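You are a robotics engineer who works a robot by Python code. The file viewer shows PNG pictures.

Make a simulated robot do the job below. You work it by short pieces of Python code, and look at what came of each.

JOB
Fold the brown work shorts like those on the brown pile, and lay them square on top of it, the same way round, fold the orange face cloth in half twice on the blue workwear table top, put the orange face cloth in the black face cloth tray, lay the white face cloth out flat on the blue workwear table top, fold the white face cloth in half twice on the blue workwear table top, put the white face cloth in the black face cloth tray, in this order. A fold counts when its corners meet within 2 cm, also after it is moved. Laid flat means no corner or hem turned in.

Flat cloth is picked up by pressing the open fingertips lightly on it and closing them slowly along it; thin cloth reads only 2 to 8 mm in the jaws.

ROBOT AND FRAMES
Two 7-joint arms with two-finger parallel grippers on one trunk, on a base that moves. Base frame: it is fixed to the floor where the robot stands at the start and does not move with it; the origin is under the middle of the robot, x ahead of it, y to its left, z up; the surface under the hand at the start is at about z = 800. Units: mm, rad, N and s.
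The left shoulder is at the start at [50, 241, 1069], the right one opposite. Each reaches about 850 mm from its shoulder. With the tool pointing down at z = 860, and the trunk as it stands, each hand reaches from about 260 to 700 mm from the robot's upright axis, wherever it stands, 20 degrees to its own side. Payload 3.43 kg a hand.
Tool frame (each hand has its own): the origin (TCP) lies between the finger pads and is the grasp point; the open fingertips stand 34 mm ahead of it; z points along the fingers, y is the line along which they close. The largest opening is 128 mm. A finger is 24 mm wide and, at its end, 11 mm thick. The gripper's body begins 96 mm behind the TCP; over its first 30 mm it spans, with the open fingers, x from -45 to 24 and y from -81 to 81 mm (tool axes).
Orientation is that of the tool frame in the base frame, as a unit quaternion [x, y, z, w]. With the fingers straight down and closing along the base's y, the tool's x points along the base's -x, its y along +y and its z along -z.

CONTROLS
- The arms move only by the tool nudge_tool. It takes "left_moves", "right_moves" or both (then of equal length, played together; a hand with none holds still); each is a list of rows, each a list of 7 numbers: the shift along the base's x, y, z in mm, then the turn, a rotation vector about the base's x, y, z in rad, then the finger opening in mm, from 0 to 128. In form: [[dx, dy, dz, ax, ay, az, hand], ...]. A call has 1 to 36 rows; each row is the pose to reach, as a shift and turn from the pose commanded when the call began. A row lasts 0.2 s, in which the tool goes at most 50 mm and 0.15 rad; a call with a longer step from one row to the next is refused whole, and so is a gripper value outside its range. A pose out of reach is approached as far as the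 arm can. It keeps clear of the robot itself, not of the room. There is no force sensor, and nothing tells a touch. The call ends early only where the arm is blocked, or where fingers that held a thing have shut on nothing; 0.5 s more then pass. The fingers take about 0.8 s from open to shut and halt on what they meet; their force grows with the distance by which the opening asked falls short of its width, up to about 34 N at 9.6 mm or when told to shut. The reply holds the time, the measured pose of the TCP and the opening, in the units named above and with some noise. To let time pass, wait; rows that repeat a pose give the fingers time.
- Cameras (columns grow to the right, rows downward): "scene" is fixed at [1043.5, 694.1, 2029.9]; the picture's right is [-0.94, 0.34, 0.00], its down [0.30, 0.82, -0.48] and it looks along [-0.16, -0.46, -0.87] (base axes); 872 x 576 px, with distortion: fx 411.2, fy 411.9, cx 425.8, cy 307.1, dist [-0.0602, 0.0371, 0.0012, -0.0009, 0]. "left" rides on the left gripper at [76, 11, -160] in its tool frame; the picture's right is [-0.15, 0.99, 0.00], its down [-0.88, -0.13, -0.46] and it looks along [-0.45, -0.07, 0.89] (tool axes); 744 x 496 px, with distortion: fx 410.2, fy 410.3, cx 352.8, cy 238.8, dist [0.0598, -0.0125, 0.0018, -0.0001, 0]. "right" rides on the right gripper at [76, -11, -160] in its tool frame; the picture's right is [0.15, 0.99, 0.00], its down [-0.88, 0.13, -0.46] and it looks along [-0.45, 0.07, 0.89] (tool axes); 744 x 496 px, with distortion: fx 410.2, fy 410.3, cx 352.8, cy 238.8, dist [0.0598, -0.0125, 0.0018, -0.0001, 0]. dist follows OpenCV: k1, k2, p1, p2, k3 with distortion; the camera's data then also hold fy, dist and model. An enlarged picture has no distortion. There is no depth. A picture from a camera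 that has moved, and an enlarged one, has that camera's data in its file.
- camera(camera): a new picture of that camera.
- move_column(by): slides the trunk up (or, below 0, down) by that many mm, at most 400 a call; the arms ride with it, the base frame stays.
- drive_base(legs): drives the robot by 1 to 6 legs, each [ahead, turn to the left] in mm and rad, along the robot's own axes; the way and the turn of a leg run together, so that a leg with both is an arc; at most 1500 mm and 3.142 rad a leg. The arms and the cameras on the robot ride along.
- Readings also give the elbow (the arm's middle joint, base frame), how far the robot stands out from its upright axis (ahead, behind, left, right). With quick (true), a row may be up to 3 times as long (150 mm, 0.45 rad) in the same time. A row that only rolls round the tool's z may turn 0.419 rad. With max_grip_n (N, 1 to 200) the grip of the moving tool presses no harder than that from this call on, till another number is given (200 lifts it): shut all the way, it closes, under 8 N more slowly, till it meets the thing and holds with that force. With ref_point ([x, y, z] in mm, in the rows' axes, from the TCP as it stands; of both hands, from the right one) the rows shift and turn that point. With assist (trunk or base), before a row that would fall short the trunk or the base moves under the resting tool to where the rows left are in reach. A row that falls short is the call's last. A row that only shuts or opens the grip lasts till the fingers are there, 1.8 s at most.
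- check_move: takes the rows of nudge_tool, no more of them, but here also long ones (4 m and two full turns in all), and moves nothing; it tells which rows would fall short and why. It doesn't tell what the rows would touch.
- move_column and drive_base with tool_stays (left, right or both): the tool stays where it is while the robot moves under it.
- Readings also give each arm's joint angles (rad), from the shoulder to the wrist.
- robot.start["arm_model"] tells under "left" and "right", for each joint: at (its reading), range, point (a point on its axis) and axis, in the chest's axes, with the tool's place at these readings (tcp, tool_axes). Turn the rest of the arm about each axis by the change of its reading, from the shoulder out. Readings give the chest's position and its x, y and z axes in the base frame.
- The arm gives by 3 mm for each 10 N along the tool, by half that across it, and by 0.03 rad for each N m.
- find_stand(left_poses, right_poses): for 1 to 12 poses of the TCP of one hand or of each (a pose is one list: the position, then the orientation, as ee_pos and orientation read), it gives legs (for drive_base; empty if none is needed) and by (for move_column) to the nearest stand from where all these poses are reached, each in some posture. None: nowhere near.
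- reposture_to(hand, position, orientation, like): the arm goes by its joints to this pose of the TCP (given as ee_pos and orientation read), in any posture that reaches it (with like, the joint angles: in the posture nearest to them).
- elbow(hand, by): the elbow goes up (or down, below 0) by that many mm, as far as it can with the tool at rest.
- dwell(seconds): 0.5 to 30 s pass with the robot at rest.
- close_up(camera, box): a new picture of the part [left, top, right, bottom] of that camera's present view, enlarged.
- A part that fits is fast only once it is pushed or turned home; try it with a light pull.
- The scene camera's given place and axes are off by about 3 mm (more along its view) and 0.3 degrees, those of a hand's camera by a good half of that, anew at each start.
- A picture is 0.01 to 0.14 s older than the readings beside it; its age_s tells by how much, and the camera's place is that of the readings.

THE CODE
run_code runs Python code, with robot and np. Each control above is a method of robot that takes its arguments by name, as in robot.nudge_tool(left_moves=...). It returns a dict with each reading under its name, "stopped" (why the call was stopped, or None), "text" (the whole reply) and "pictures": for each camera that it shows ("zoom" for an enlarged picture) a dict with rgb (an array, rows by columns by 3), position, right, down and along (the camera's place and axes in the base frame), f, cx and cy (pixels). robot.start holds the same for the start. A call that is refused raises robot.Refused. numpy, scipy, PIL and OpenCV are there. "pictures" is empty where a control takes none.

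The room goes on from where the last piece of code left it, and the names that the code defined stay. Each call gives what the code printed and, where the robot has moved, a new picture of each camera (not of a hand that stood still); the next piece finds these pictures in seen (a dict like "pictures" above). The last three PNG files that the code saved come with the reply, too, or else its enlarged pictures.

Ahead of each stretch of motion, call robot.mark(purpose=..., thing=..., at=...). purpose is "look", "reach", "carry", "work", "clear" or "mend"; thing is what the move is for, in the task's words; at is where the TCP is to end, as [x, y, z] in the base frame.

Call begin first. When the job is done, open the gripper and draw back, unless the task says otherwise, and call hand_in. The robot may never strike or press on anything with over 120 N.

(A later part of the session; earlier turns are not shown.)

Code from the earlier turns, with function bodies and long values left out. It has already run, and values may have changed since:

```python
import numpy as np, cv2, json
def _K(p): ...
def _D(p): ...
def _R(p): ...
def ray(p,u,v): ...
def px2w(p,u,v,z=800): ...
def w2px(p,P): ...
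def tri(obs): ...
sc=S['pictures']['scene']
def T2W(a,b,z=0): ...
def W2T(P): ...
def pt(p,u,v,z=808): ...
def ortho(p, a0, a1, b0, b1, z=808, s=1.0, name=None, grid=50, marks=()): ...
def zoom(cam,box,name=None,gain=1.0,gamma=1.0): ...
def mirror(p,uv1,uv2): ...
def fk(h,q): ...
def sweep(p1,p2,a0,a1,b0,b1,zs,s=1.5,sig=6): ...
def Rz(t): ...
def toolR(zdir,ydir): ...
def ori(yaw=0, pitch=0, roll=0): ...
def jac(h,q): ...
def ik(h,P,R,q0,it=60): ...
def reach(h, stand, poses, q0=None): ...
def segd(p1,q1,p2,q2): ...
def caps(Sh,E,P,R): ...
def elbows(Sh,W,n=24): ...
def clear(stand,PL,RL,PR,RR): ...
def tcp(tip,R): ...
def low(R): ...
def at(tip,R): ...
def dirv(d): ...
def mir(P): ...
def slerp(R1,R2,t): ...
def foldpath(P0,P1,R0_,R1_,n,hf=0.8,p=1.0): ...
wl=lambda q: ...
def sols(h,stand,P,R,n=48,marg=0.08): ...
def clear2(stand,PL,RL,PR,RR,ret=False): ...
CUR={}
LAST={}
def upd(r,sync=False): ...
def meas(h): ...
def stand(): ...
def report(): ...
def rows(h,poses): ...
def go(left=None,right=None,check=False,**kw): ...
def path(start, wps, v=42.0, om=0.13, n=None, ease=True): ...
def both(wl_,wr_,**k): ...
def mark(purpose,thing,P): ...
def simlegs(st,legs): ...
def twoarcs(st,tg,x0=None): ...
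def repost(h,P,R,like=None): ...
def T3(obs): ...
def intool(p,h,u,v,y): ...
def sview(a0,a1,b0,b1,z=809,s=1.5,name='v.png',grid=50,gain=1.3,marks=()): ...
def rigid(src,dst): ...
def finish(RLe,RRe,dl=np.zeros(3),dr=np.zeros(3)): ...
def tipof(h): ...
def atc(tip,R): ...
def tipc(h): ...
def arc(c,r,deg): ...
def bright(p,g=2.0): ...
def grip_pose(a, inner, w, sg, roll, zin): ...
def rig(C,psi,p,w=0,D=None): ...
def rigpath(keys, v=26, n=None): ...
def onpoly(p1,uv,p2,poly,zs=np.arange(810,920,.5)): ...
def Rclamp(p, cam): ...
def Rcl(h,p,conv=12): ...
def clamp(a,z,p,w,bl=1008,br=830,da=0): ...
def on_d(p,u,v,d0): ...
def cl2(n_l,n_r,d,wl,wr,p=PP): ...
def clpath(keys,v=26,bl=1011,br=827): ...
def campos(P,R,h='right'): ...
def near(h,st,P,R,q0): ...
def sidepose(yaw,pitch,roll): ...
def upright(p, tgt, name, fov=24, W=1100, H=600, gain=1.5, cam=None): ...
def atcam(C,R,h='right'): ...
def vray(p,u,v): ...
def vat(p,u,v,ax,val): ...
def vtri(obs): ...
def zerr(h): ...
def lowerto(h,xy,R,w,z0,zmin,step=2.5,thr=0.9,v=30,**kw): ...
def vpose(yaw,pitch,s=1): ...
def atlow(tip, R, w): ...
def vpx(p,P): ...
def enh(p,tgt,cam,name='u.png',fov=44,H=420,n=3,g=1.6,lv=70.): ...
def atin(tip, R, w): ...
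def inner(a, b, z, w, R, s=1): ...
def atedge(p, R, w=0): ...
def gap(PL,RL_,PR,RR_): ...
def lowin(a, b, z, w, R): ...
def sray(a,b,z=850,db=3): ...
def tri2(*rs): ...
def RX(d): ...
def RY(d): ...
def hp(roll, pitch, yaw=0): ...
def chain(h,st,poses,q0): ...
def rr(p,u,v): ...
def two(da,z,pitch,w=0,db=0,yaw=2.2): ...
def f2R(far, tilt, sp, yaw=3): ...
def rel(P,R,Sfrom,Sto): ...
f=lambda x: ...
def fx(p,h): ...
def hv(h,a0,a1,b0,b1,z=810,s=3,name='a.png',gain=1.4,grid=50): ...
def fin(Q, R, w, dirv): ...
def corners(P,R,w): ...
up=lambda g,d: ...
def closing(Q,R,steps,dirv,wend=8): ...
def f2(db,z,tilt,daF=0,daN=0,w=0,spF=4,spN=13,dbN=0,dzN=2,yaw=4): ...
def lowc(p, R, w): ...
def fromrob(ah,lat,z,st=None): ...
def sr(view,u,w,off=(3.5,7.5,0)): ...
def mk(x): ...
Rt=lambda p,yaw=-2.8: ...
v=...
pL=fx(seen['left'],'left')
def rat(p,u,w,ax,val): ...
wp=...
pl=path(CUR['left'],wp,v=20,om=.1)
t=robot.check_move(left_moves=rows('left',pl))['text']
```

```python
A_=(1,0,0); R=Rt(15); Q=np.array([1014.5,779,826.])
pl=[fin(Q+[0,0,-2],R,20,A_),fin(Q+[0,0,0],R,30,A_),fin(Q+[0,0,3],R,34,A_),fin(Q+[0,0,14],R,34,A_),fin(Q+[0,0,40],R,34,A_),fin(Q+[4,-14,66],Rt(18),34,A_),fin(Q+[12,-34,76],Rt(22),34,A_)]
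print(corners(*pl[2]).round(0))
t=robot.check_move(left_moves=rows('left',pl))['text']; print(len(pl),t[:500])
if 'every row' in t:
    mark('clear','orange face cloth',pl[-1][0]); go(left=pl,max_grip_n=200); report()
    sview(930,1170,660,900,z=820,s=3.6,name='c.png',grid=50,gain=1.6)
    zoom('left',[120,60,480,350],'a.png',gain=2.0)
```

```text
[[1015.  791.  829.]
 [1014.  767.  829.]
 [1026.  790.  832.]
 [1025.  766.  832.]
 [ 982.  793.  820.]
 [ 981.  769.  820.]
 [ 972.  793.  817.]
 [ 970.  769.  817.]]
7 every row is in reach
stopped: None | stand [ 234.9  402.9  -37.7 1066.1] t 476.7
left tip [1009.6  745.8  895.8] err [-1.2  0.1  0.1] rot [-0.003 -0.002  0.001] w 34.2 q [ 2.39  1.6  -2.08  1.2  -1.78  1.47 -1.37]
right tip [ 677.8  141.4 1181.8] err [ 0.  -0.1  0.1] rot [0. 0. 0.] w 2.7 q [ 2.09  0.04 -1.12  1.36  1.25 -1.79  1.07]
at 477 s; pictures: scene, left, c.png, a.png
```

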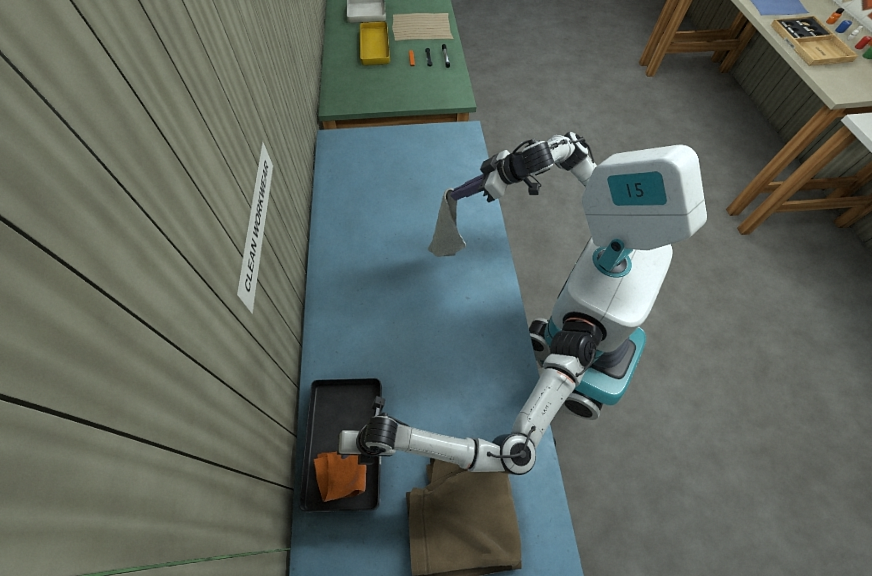

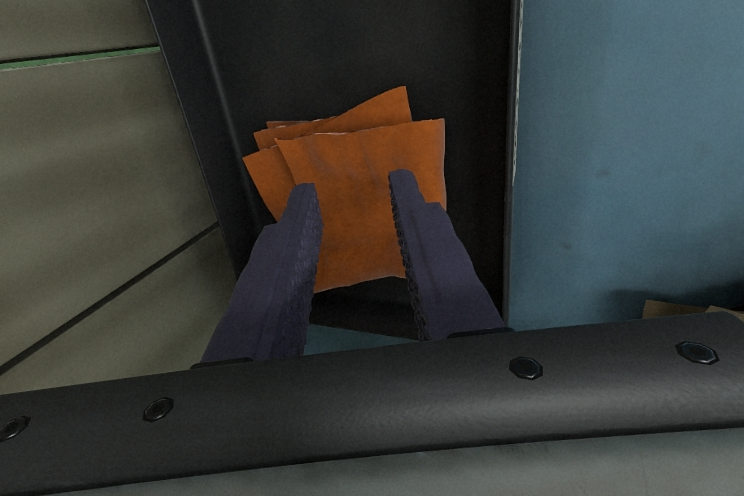

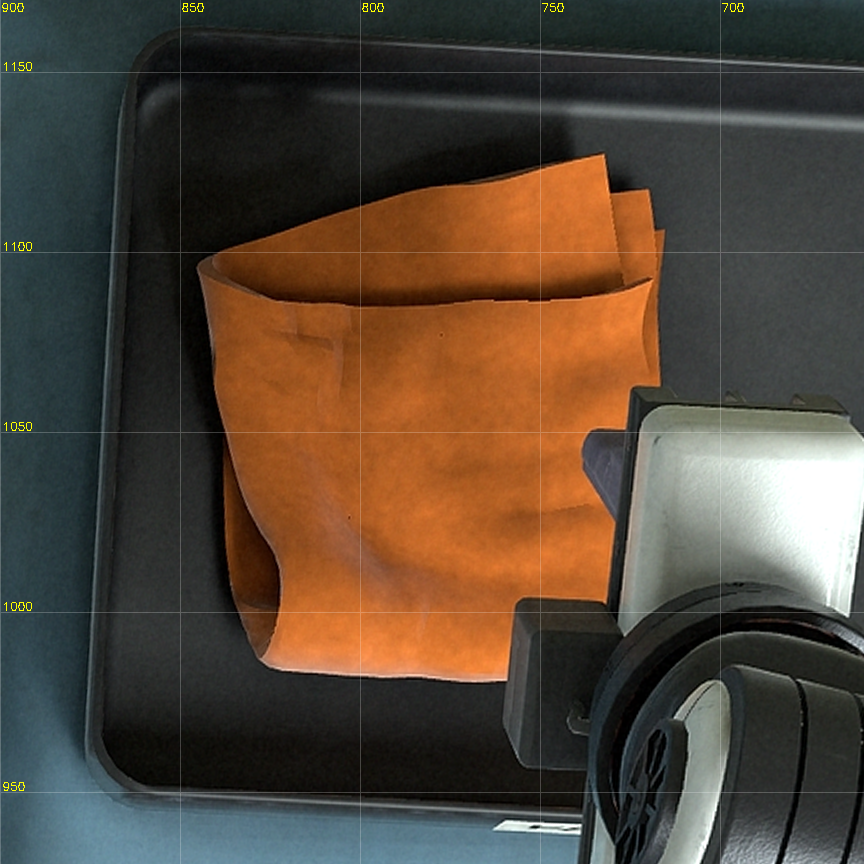

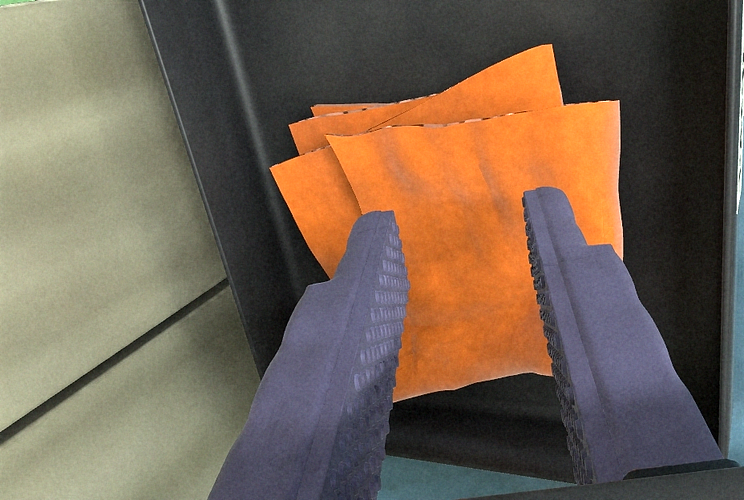

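```python
hv('left',950,1160,670,860,z=820,s=4,name='a.png',gain=1.9,grid=25)
pL=fx(seen['left'],'left')
def s2(a,b): return sray(a,b,820,db=0)
print('L1',tri2(rr(pL,277.5,139),s2(1092.5,719)))
print('L2',tri2(rr(pL,243,157.5),s2(1127,732)))
print('L3',tri2(rr(pL,254,132),s2(1117.5,720)))
print('L4',tri2(rr(pL,267,122.5),s2(1106,715.5)))
print(W2T(pL['position']))
```

```text
L1 (array([1087.2,  724.1,  835.7]), [2.8, 2.8])
L2 (array([1122.8,  735.8,  831.4]), [2.2, 2.2])
L3 (array([1116.6,  721.4,  818.5]), [2.0, 2.0])
L4 (array([1105.7,  716.4,  815.3]), [2.2, 2.2])
[ 924.91948104  676.62693044 1067.0934    ]
at 477 s; pictures: a.png
```

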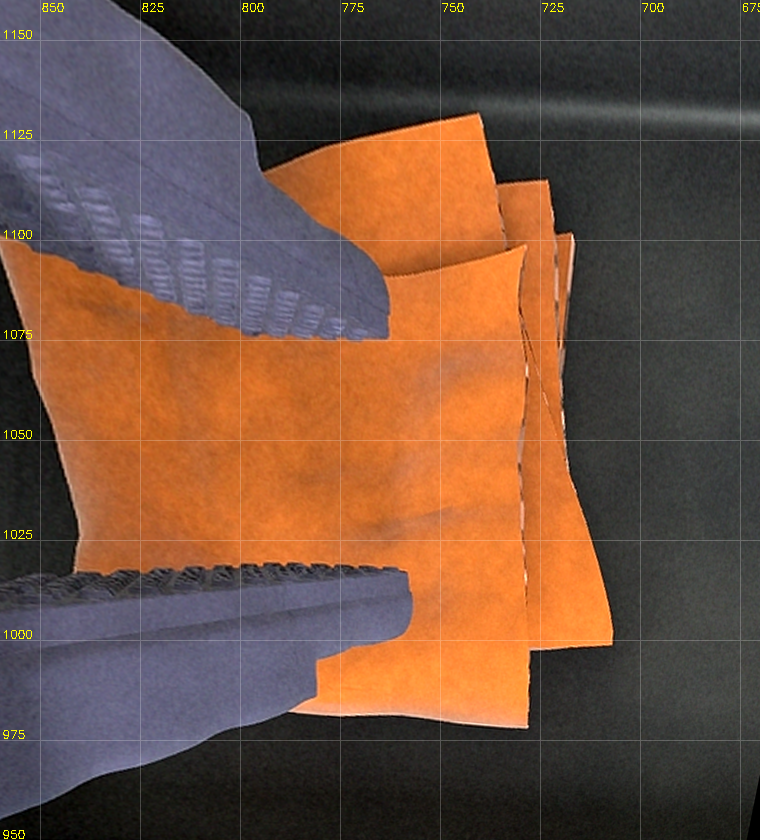

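```python
R=Rt(18,0)
pl=path(CUR['left'],[lowc((1023,711,858),R,0),lowc((1023,709,822),R,0)],v=25)
pl+=[lowc(p,R,0) for p in [(1023,709,813),(1022,709,811.5),(1016,710,811.5),(1010,711,811.5),(1004,712,811.5)]]
t=robot.check_move(left_moves=rows('left',pl))['text']; print(len(pl),t[:500])
if 'every row' in t:
    mark('mend','orange face cloth',pl[-1][0]); go(left=pl); report()
    sview(930,1170,660,900,z=820,s=3.6,name='c.png',grid=50,gain=1.6)
    zoom('left',[60,100,440,380],'a.png',gain=2.0)
```

```text
10 every row is in reach
stopped: None | stand [ 234.9  402.9  -37.7 1066.1] t 479.0
left tip [1013.9  712.   815.4] err [-0.5 -0.   0.5] rot [ 0.002 -0.006  0.001] w 0.0 q [ 2.14  1.52 -2.17  1.2  -1.64  1.25 -1.22]
right tip [ 677.6  141.3 1181.8] err [-0.2 -0.1  0.1] rot [0. 0. 0.] w 2.7 q [ 2.09  0.04 -1.12  1.36  1.25 -1.79  1.07]
at 479 s; pictures: scene, left, c.png, a.png
```

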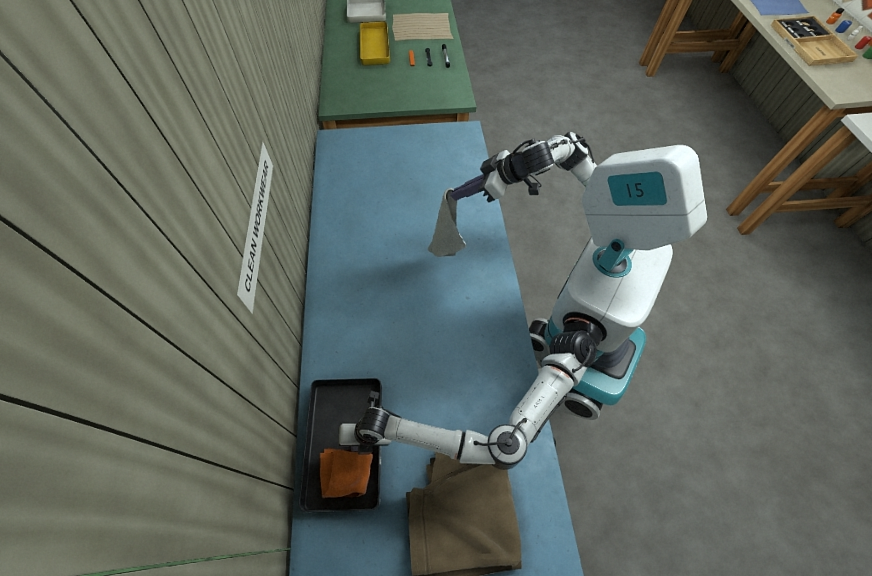

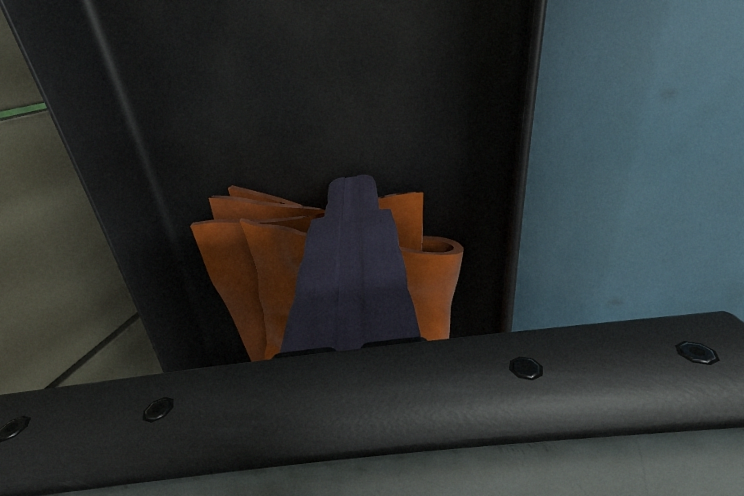

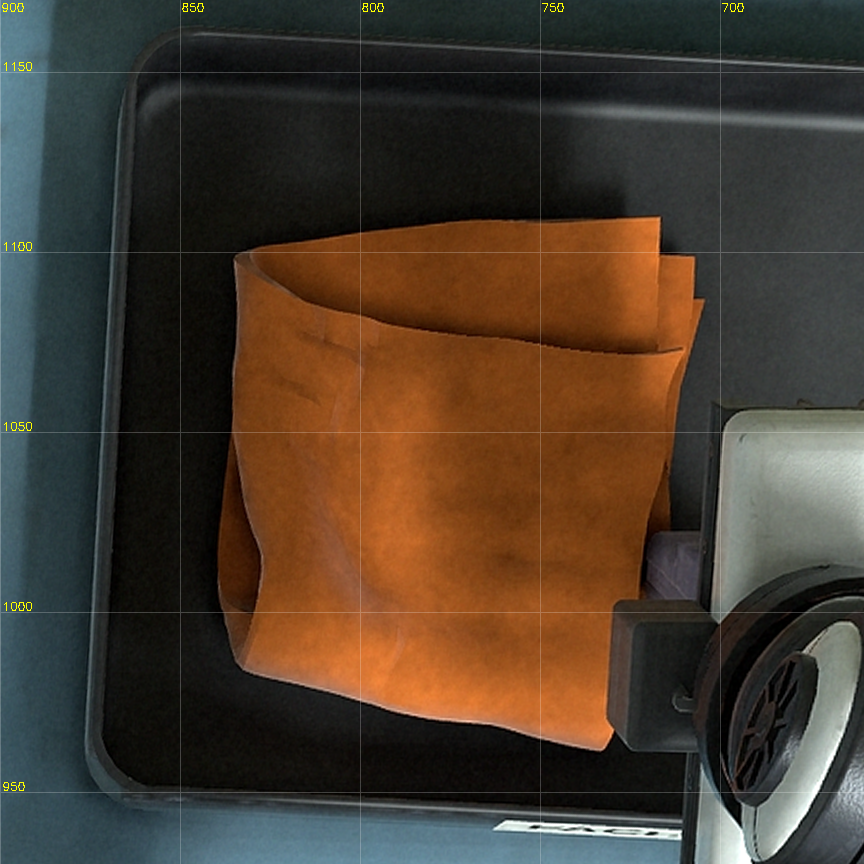

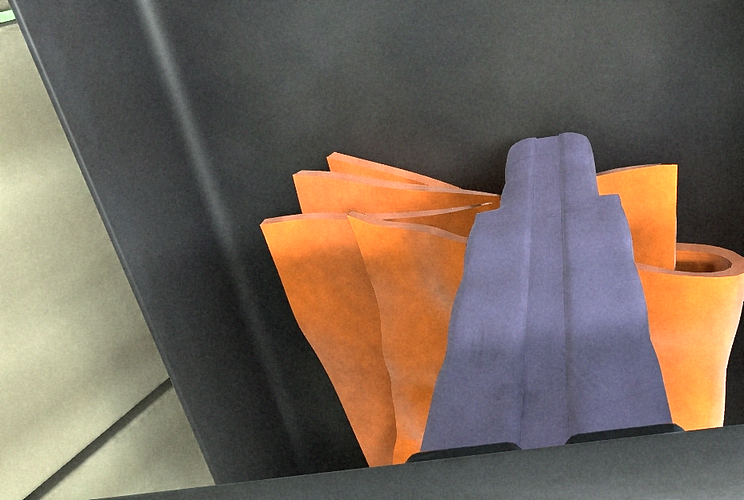

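```python
R=Rt(18,0)
pl=[lowc(p,R,0) for p in [(1004,712,815),(1000,712.5,815),(995.5,713,815),(991,713.5,815)]]
mark('mend','orange face cloth',pl[-1][0]); go(left=pl); report()
sview(930,1170,660,900,z=820,s=3.6,name='c.png',grid=50,gain=1.6)
zoom('left',[60,100,520,380],'a.png',gain=2.0)
```

```text
stopped: None | stand [ 234.9  402.9  -37.7 1066.1] t 480.1
left tip [1000.3  714.2  818.1] err [-1.2  0.7 -0.3] rot [ 0.    -0.005  0.   ] w 0.0 q [ 2.17  1.57 -2.14  1.27 -1.7   1.3  -1.2 ]
right tip [ 677.8  141.4 1181.8] err [ 0.  -0.1  0.1] rot [0. 0. 0.] w 2.7 q [ 2.09  0.04 -1.12  1.36  1.25 -1.79  1.07]
at 480 s; pictures: scene, left, c.png, a.png
```

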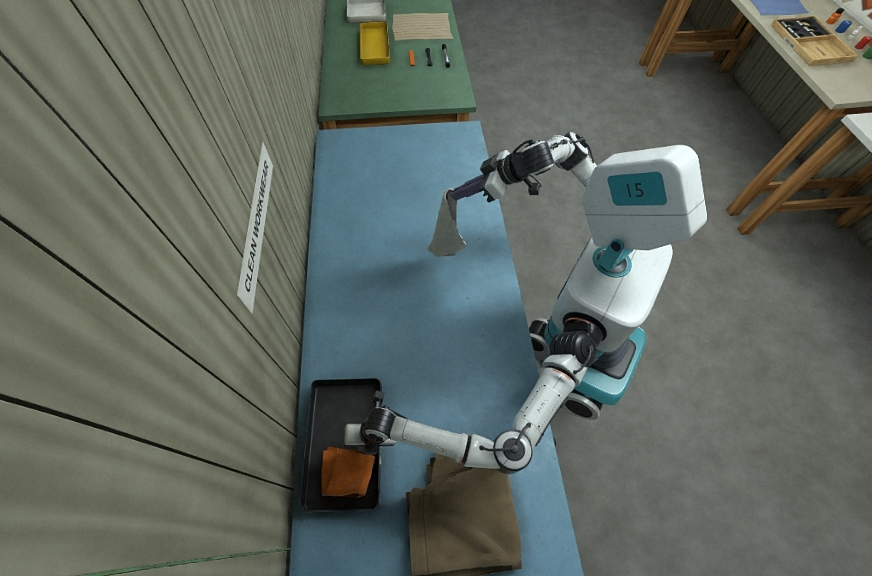

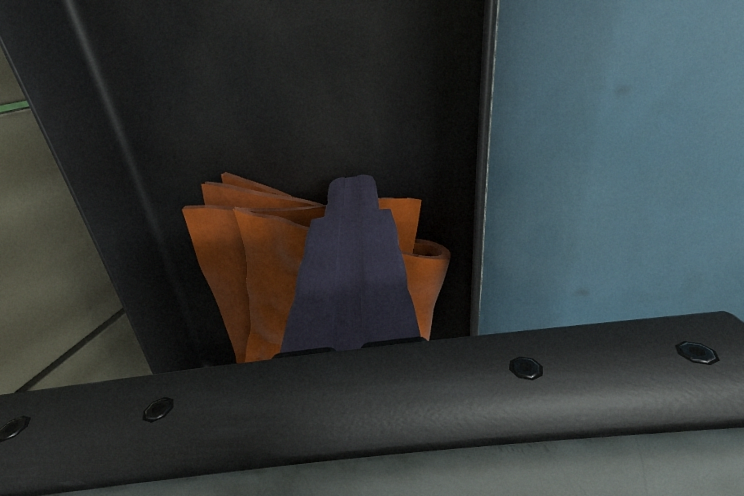

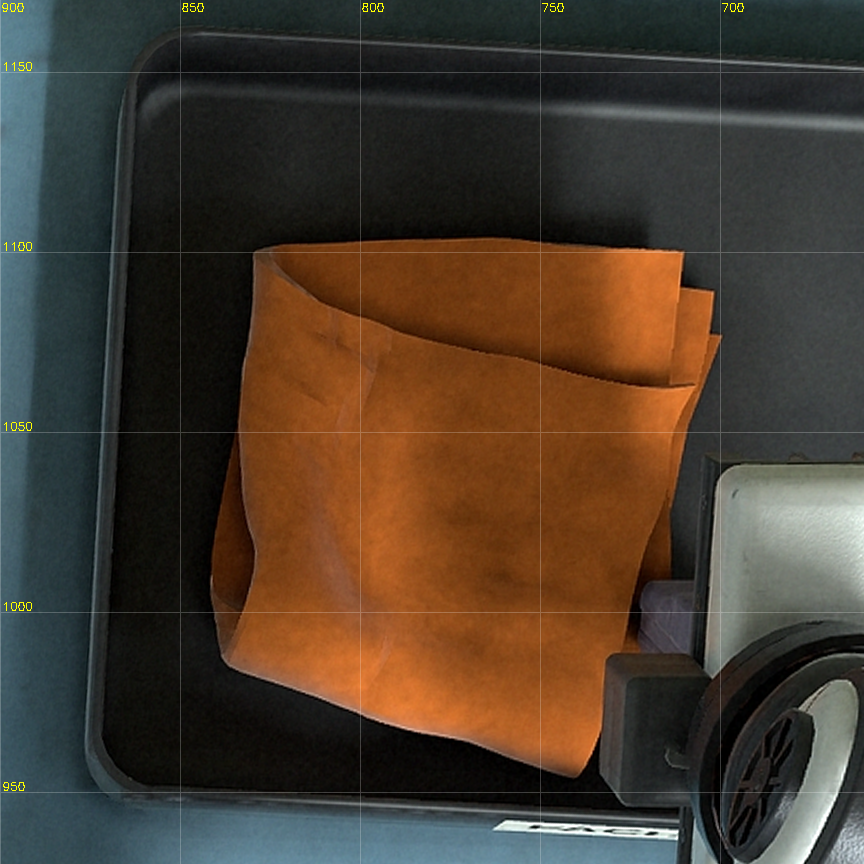

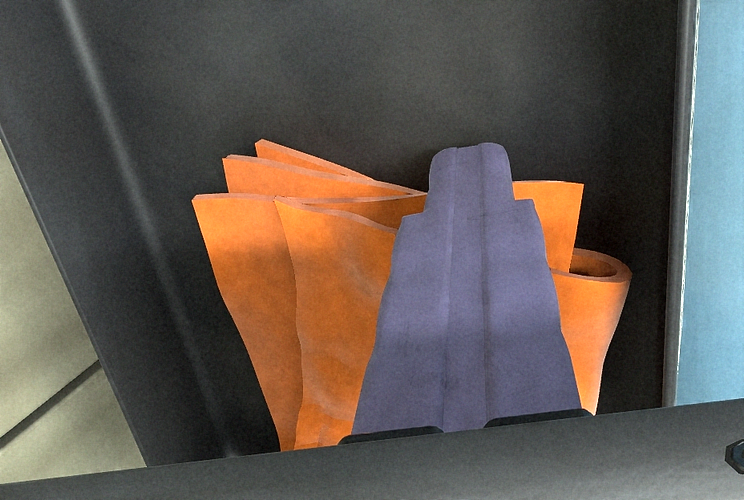

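```python
r=robot.camera(camera='left'); report()
hv('left',945,1130,670,800,z=818,s=5,name='a.png',gain=1.9,grid=25)
zo=sview(940,1130,670,860,z=820,s=4.6,name='c.png',grid=25,gain=1.6)
def ht(cdir,lean,pitch=0):
    # closing axis along the heading cdir; wrist leans to the right of it by lean; pitch>0: far finger higher
    return Rz(np.radians(cdir))@RY(-pitch)@RX(lean)@ori(90,0)
print(ht(-12,12).round(2))
for hd in (-37.7,-48,-55,-60):
    st=[235,403,hd,1066]; print(hd)
    chain('left',st,[('ii',atc([1040,702,811],ht(-12,12)),ht(-12,12)),('i',atc([1035,720,818],ht(8,8,6)),ht(8,8,6))],np.array(LAST['left_joint angles']))
```

```text
stopped: None | stand [ 234.9  402.9  -37.7 1066.1] t 480.1
left tip [1000.3  714.2  818.1] err [-1.2  0.7 -0.3] rot [ 0.    -0.005  0.   ] w 0.0 q [ 2.17  1.57 -2.14  1.27 -1.7   1.3  -1.2 ]
right tip [ 677.8  141.4 1181.8] err [ 0.  -0.1  0.1] rot [0. 0. 0.] w 2.7 q [ 2.09  0.04 -1.12  1.36  1.25 -1.79  1.07]
[[-0.2  -0.98  0.04]
 [-0.96  0.21  0.2 ]
 [-0.21  0.   -0.98]]
-37.7
left ii none
left i [ 1.79  1.06 -2.08  0.48 -1.4   1.44 -1.37] elbow [ 712.  671. 1092.] wrist [ 778.  276. 1084.]
-48
left ii [ 1.96  1.32 -2.2   0.62 -1.52  1.48 -1.66] elbow [ 728.  658. 1090.] wrist [ 793.  244. 1075.]
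left i [ 2.06  1.44 -2.15  0.72 -1.63  1.5  -1.32] elbow [ 712.  689. 1084.] wrist [ 778.  276. 1084.]
-55
left ii [ 1.05  1.56 -0.99  0.71 -1.83  1.58 -1.68] elbow [ 728.  659. 1065.] wrist [ 793.  244. 1075.]
left i [ 1.07  1.67 -1.1   0.77 -1.68  1.51 -1.34] elbow [ 712.  683. 1079.] wrist [ 778.  276. 1084.]
-60
left ii [ 2.28  1.71 -1.98  0.73 -2.07  1.66 -1.74] elbow [ 729.  648. 1043.] wrist [ 793.  244. 1075.]
left i [ 2.26  1.79 -1.8   0.78 -2.15  1.69 -1.44] elbow [ 717.  664. 1032.] wrist [ 778.  276. 1084.]
at 480 s; pictures: a.png, c.png
```

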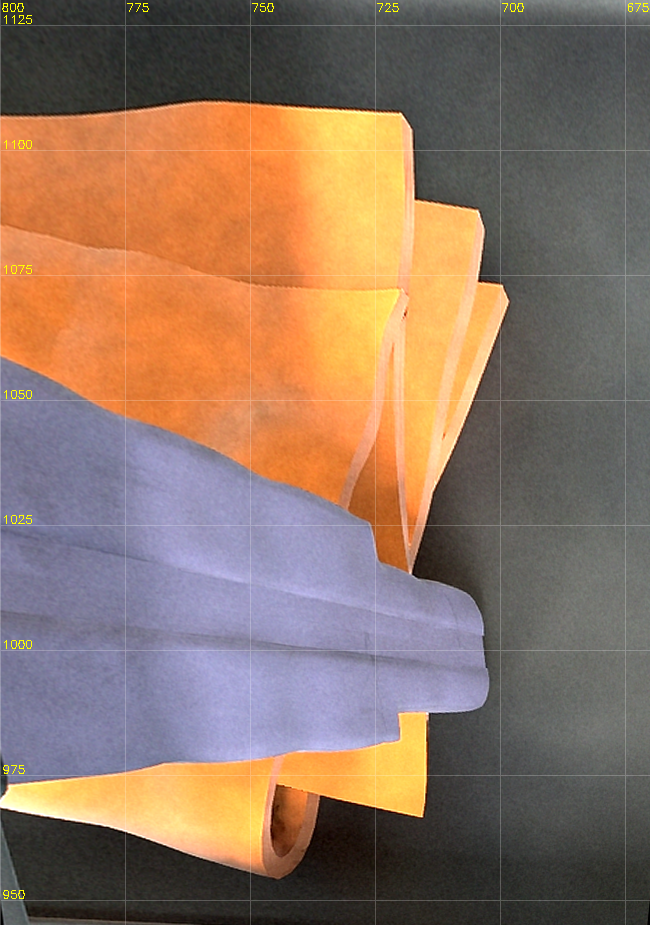

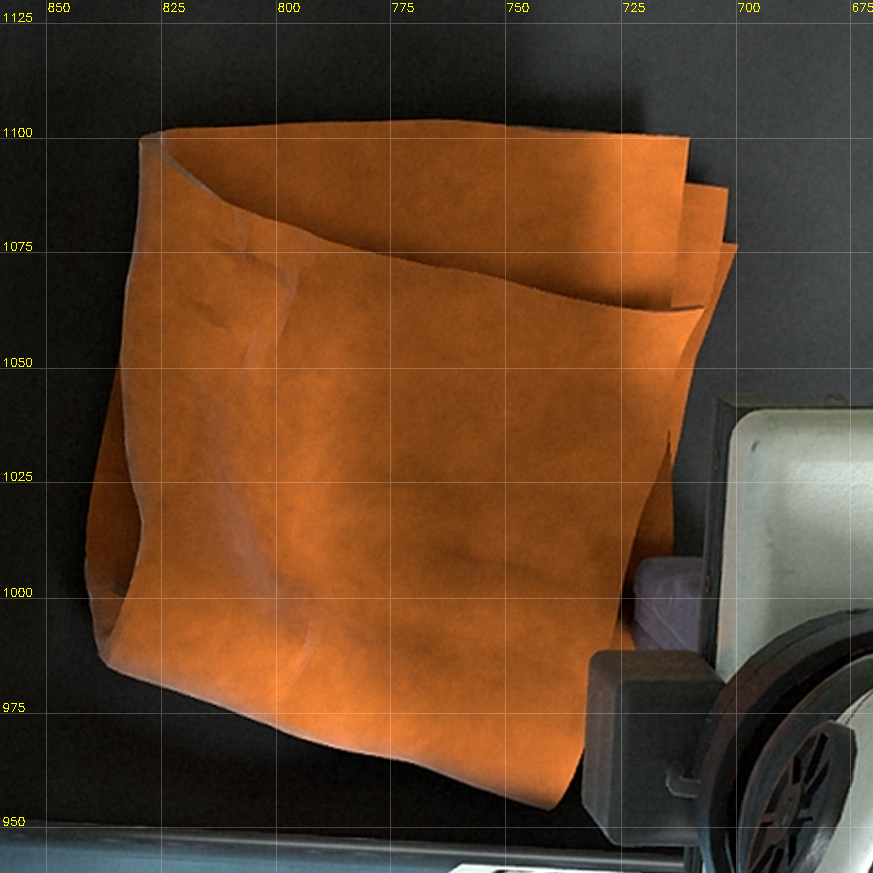

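```python
def finc(Q,R,w,dirv):
    # pose that puts the higher (+b) inner tip corner of the finger on the side dirv at Q
    x=R[:,0]*np.sign(R[1,0]); return fin(np.array(Q,float)-12*x,R,w,dirv)
Rh=ht(-13,12,10)
pl=path(CUR['left'],[lowc((991,713,838),Rt(18,0),10),finc((1062,712,862),Rh,59,A_)],v=22)
t=robot.check_move(left_moves=rows('left',pl))['text']; print(len(pl),t[:400])
if 'every row' in t:
    mark('mend','orange face cloth',pl[-1][0]); go(left=pl)
    r=robot.drive_base(legs=[[10.,-0.29]],tool_stays='left'); upd(r,True); print(r['stopped']); report()
    hv('left',945,1130,670,800,z=818,s=5,name='a.png',gain=1.9,grid=25)
```

```text
4 every row is in reach
stopped in leg 1: the robot was blocked (the scanner: something stands in the base's way); the commanded pose is now the measured one
stopped: stopped in leg 1: the robot was blocked (the scanner: something stands in the base's way); the commanded pose is now the measured one | stand [ 241.1  401.2  -48.1 1066.1] t 485.9
left tip [1027.8  697.5  851.5] err [0. 0. 0.] rot [0. 0. 0.] w 58.6 q [ 2.23  1.64 -1.98  1.11 -1.94  1.61 -1.5 ]
right tip [ 627.8   61.5 1181.6] err [0. 0. 0.] rot [0. 0. 0.] w 2.7 q [ 2.08  0.03 -1.12  1.36  1.25 -1.8   1.07]
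at 486 s; pictures: scene, right, left, a.png
```

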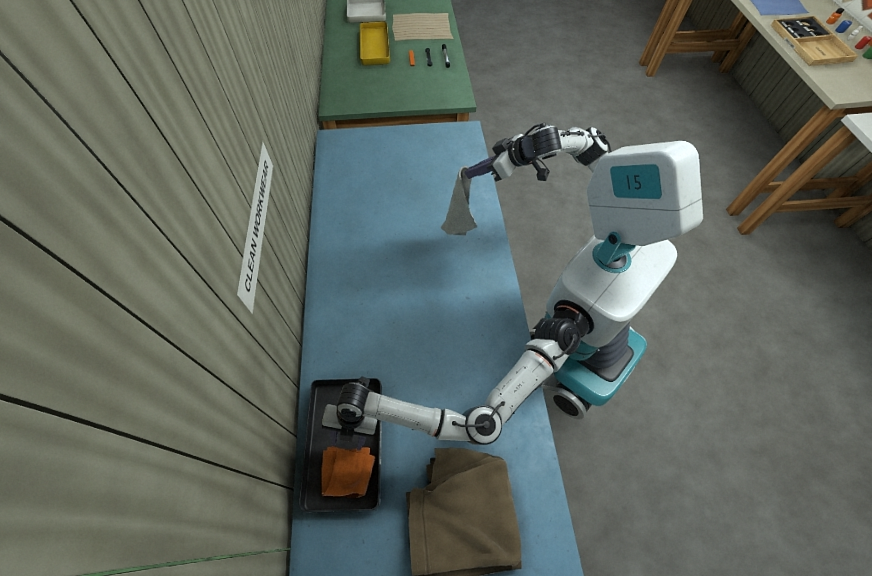

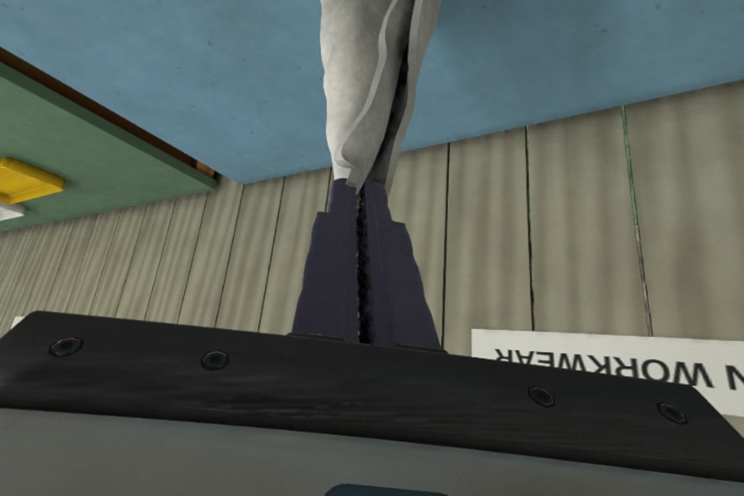

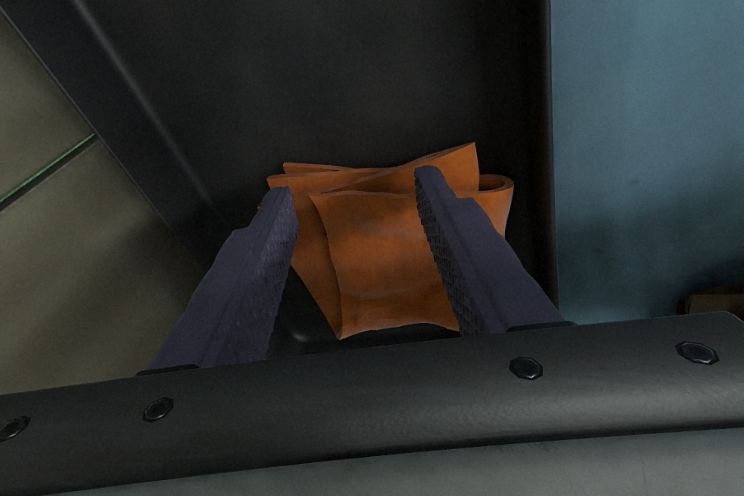

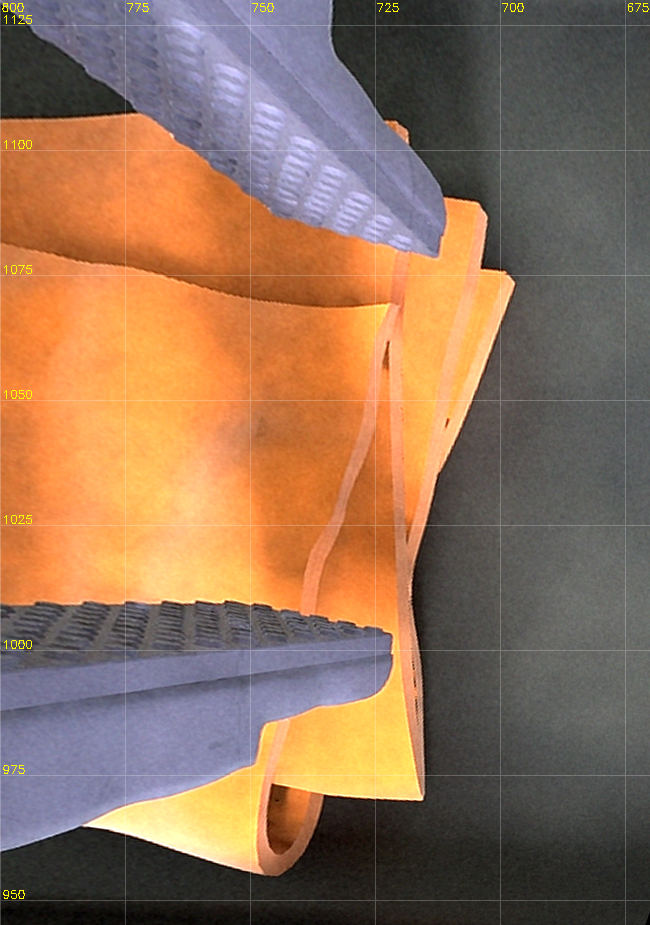

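```python
R2_=ht(-13,12,-0.8); Q=np.array([1068,712,810.3])
g=finc(Q,R2_,59,A_); print(corners(*g).round(1))
pl=path(CUR['left'],[up(g,(0,-2,22)),up(g,(0,0,2))],v=18)+[g]
t=robot.check_move(left_moves=rows('left',pl+[finc(Q,R2_,w,A_) for w in (64,69,74)]))['text']; print(len(pl),t[:500])
if 'every row' in t:
    mark('mend','orange face cloth',g[0]); go(left=pl); report()
    zoom('left',[220,110,540,300],'a.png',gain=2.0)
```

```text
[[1068.   712.   810.3]
 [1062.7  689.1  805.3]
 [1078.7  709.5  810.1]
 [1073.4  686.7  805.2]
 [1010.5  725.3  811.1]
 [1005.2  702.4  806.1]
 [ 999.8  727.7  811.3]
 [ 994.5  704.9  806.3]]
5 every row is in reach
stopped: None | stand [ 241.1  401.2  -48.1 1066.2] t 488.4
left tip [1033.8  695.5  806.7] err [-0.1 -0.3  0.9] rot [ 0.002 -0.004  0.003] w 58.6 q [ 1.95  1.38 -2.11  0.7  -1.61  1.51 -1.65]
right tip [ 627.4   61.4 1181.8] err [-0.4 -0.1  0.2] rot [0. 0. 0.] w 2.7 q [ 2.08  0.03 -1.12  1.36  1.25 -1.8   1.07]
at 489 s; pictures: scene, left, a.png
```

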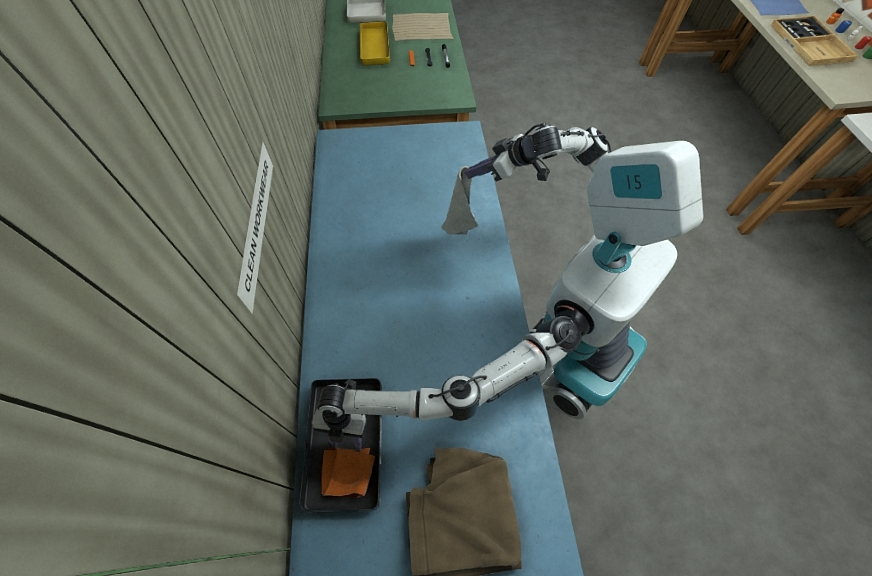

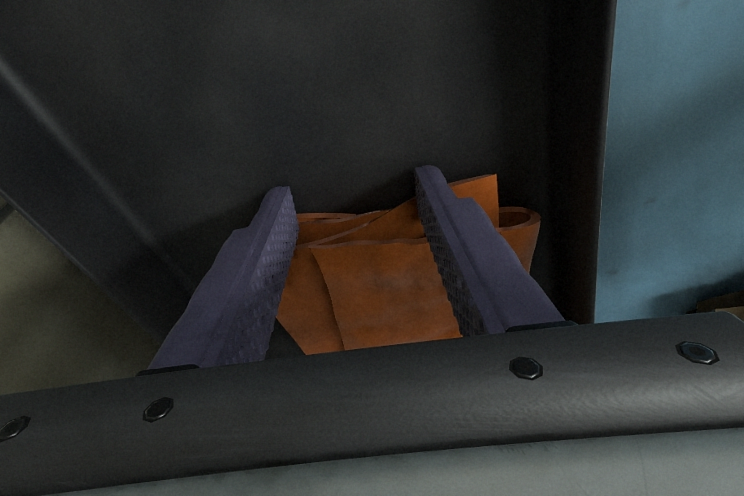

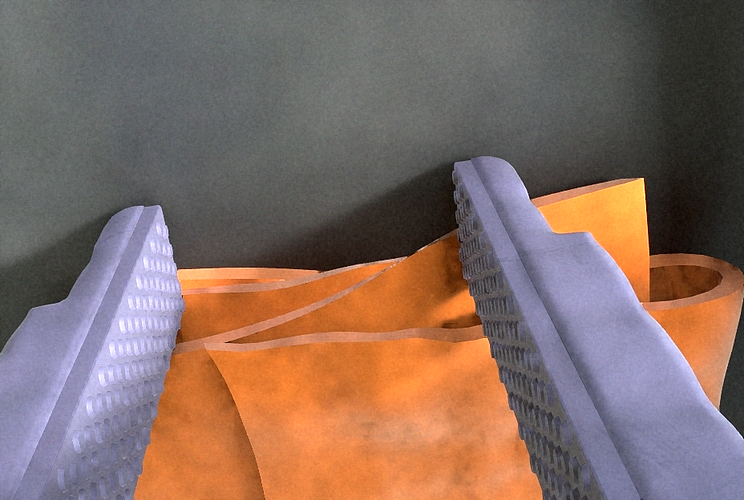

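```python
pl=[finc(Q,R2_,w,A_) for w in (64,69,73.5)]
mark('mend','orange face cloth',pl[-1][0]); go(left=pl); report()
zoom('left',[200,110,560,300],'a.png',gain=2.0)
zo=sview(940,1130,670,860,z=820,s=4.6,name='c.png',grid=25,gain=1.6)
```

```text
stopped: None | stand [ 241.1  401.2  -48.1 1066.1] t 489.8
left tip [1026.9  696.8  806.7] err [ 0.1 -0.6  0.8] rot [ 0.005  0.002 -0.001] w 73.3 q [ 1.98  1.41 -2.11  0.75 -1.64  1.53 -1.63]
right tip [ 627.5   61.6 1181.8] err [-0.3  0.   0.2] rot [0. 0. 0.] w 2.7 q [ 2.08  0.03 -1.12  1.36  1.25 -1.8   1.07]
at 490 s; pictures: scene, left, a.png, c.png
```

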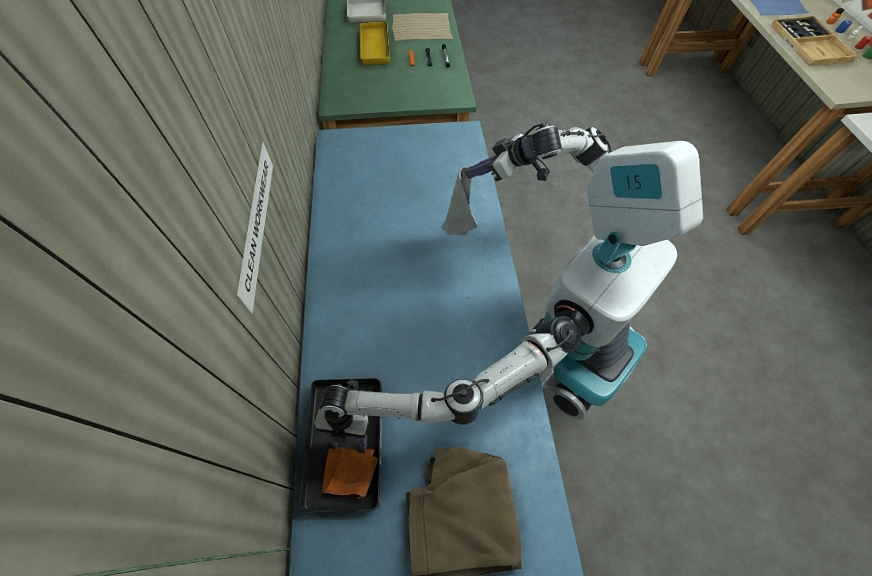

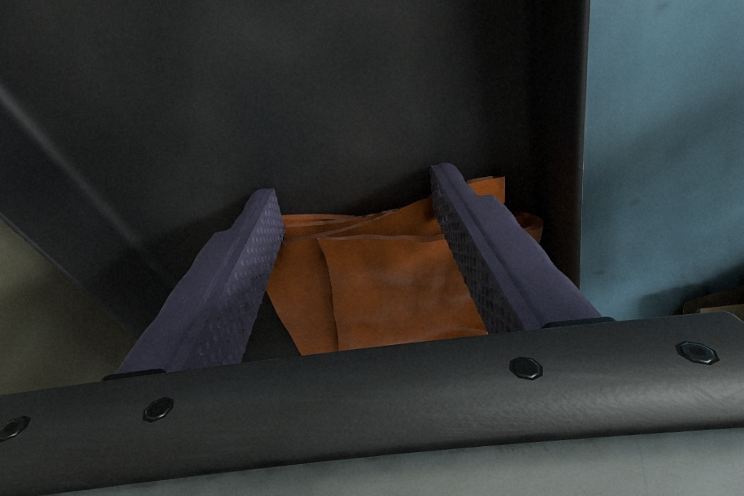

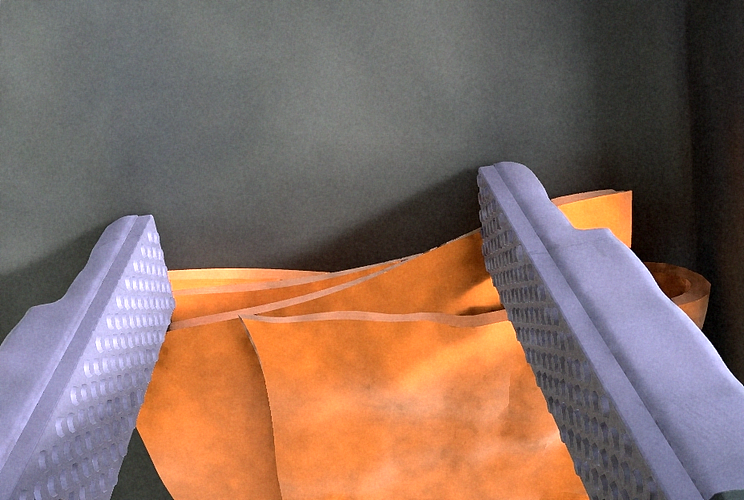

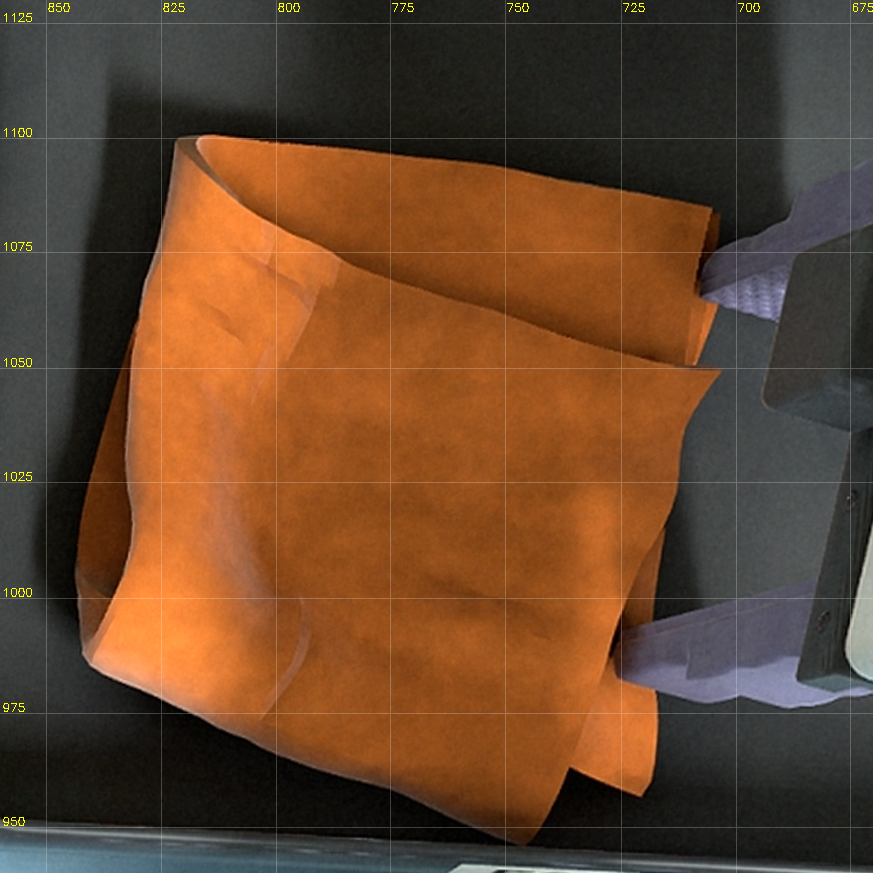

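```python
def byN(N,cdir,lean,dz,w):
    R=ht(cdir,lean,np.degrees(np.arcsin(dz/(w+11))))
    x=R[:,0]*np.sign(R[1,0]); y=R[:,1]*np.sign(R[0,1])
    return (np.array(N,float)-12*x+y*(w/2+11)-34*R[:,2],R,w)
N=np.array([984.,730.5,810.3])
g=byN(N,-4,6,11,38); print(corners(*g).round(1))
pl=[up(CUR['left'],(0,-1,9)),up(CUR['left'],(0,-2,24))]
pl+=path(pl[-1],[byN(N+[0,-2,27],-7,8,9,44),up(g,(0,0,16)),up(g,(0,0,2))],v=16,om=.09)+[g]
op=[byN(N,-4,6,11,w) for w in (46,54,62,68)]
t=robot.check_move(left_moves=rows('left',pl+op))['text']; print(len(pl),t[:500])
if 'every row' in t:
    mark('mend','orange face cloth',g[0]); go(left=pl); report()
    zoom('left',[200,110,560,300],'a.png',gain=2.0)
    zo=sview(940,1130,670,860,z=820,s=4.6,name='c.png',grid=25,gain=1.6)
```

```text
[[1031.6  727.2  821.3]
 [1030.5  703.3  818.9]
 [1042.3  726.4  823.8]
 [1041.2  702.6  821.3]
 [ 994.7  729.8  812.8]
 [ 993.6  705.9  810.3]
 [ 984.   730.5  810.3]
 [ 982.9  706.7  807.9]]
8 every row is in reach
stopped: None | stand [ 241.1  401.2  -48.1 1065.1] t 491.8
left tip [1011.8  704.2  815.4] err [-0.2 -0.4  0.8] rot [ 0.003 -0.    -0.   ] w 37.6 q [ 2.25  1.78 -2.    1.21 -1.93  1.55 -1.36]
right tip [ 627.6   61.3 1181.7] err [-0.2 -0.3  0.1] rot [0. 0. 0.] w 2.7 q [ 2.08  0.03 -1.12  1.35  1.25 -1.8   1.07]
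at 492 s; pictures: scene, left, a.png, c.png
```

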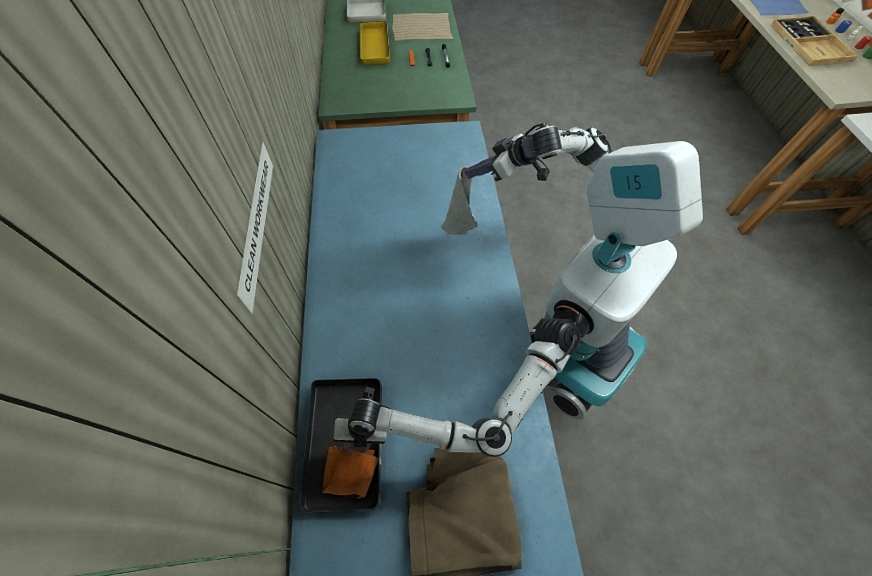

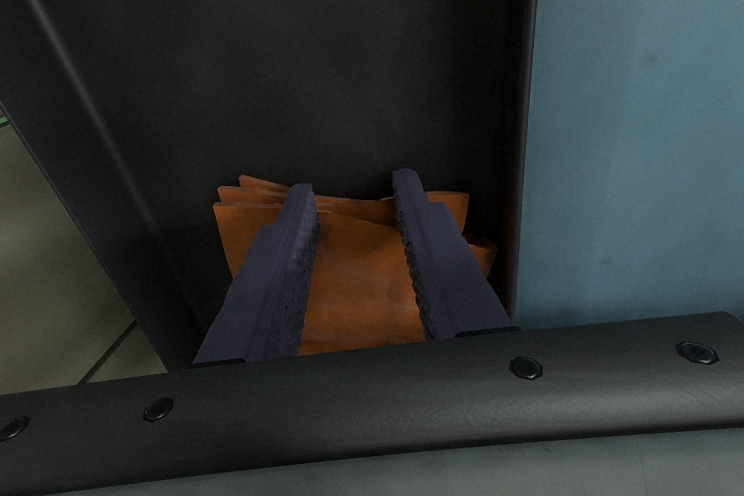

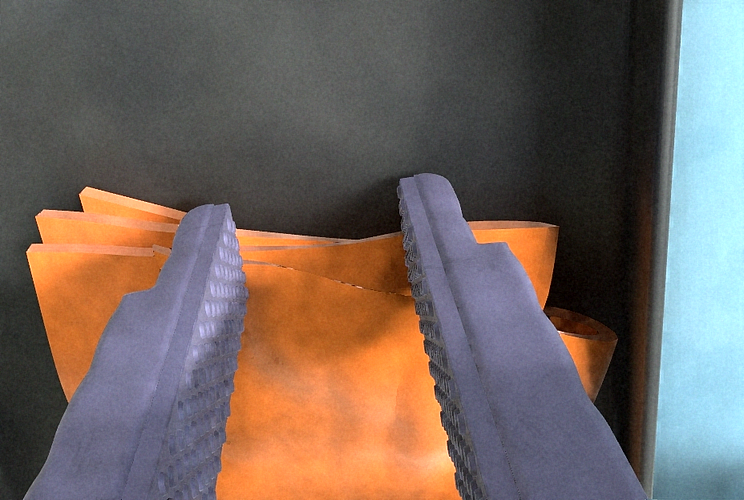

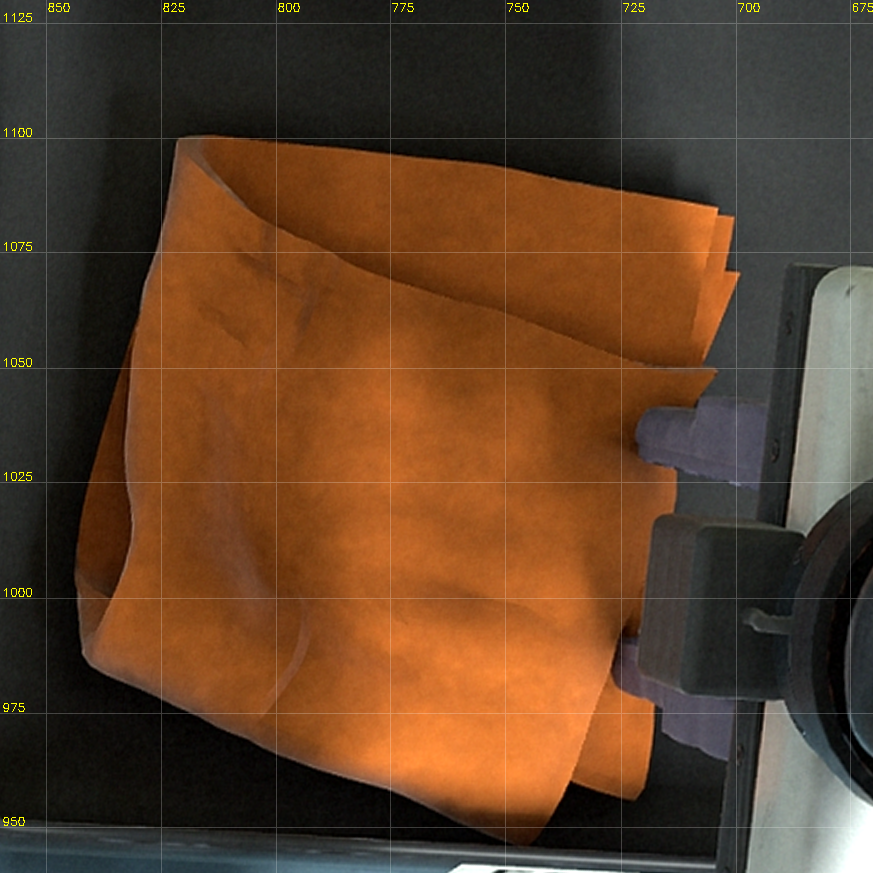

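```python
op=[byN(N+[0,-1,0],-4,6,10.5,w) for w in (45,52,59,66)]
mark('mend','orange face cloth',op[-1][0]); go(left=op); report()
zoom('left',[200,110,560,300],'a.png',gain=2.0)
zo=sview(940,1130,670,860,z=820,s=4.6,name='c.png',grid=25,gain=1.6)
```

```text
stopped: None | stand [ 241.1  401.2  -48.1 1065.1] t 493.1
left tip [1026.   702.8  814.7] err [-0.1  0.2  0.8] rot [-0.001  0.006  0.001] w 66.4 q [ 2.2   1.6  -2.1   0.95 -1.76  1.52 -1.45]
right tip [ 627.5   61.5 1181.7] err [-0.3 -0.1  0.1] rot [0. 0. 0.] w 2.7 q [ 2.08  0.03 -1.12  1.35  1.25 -1.8   1.07]
at 493 s; pictures: scene, left, a.png, c.png
```

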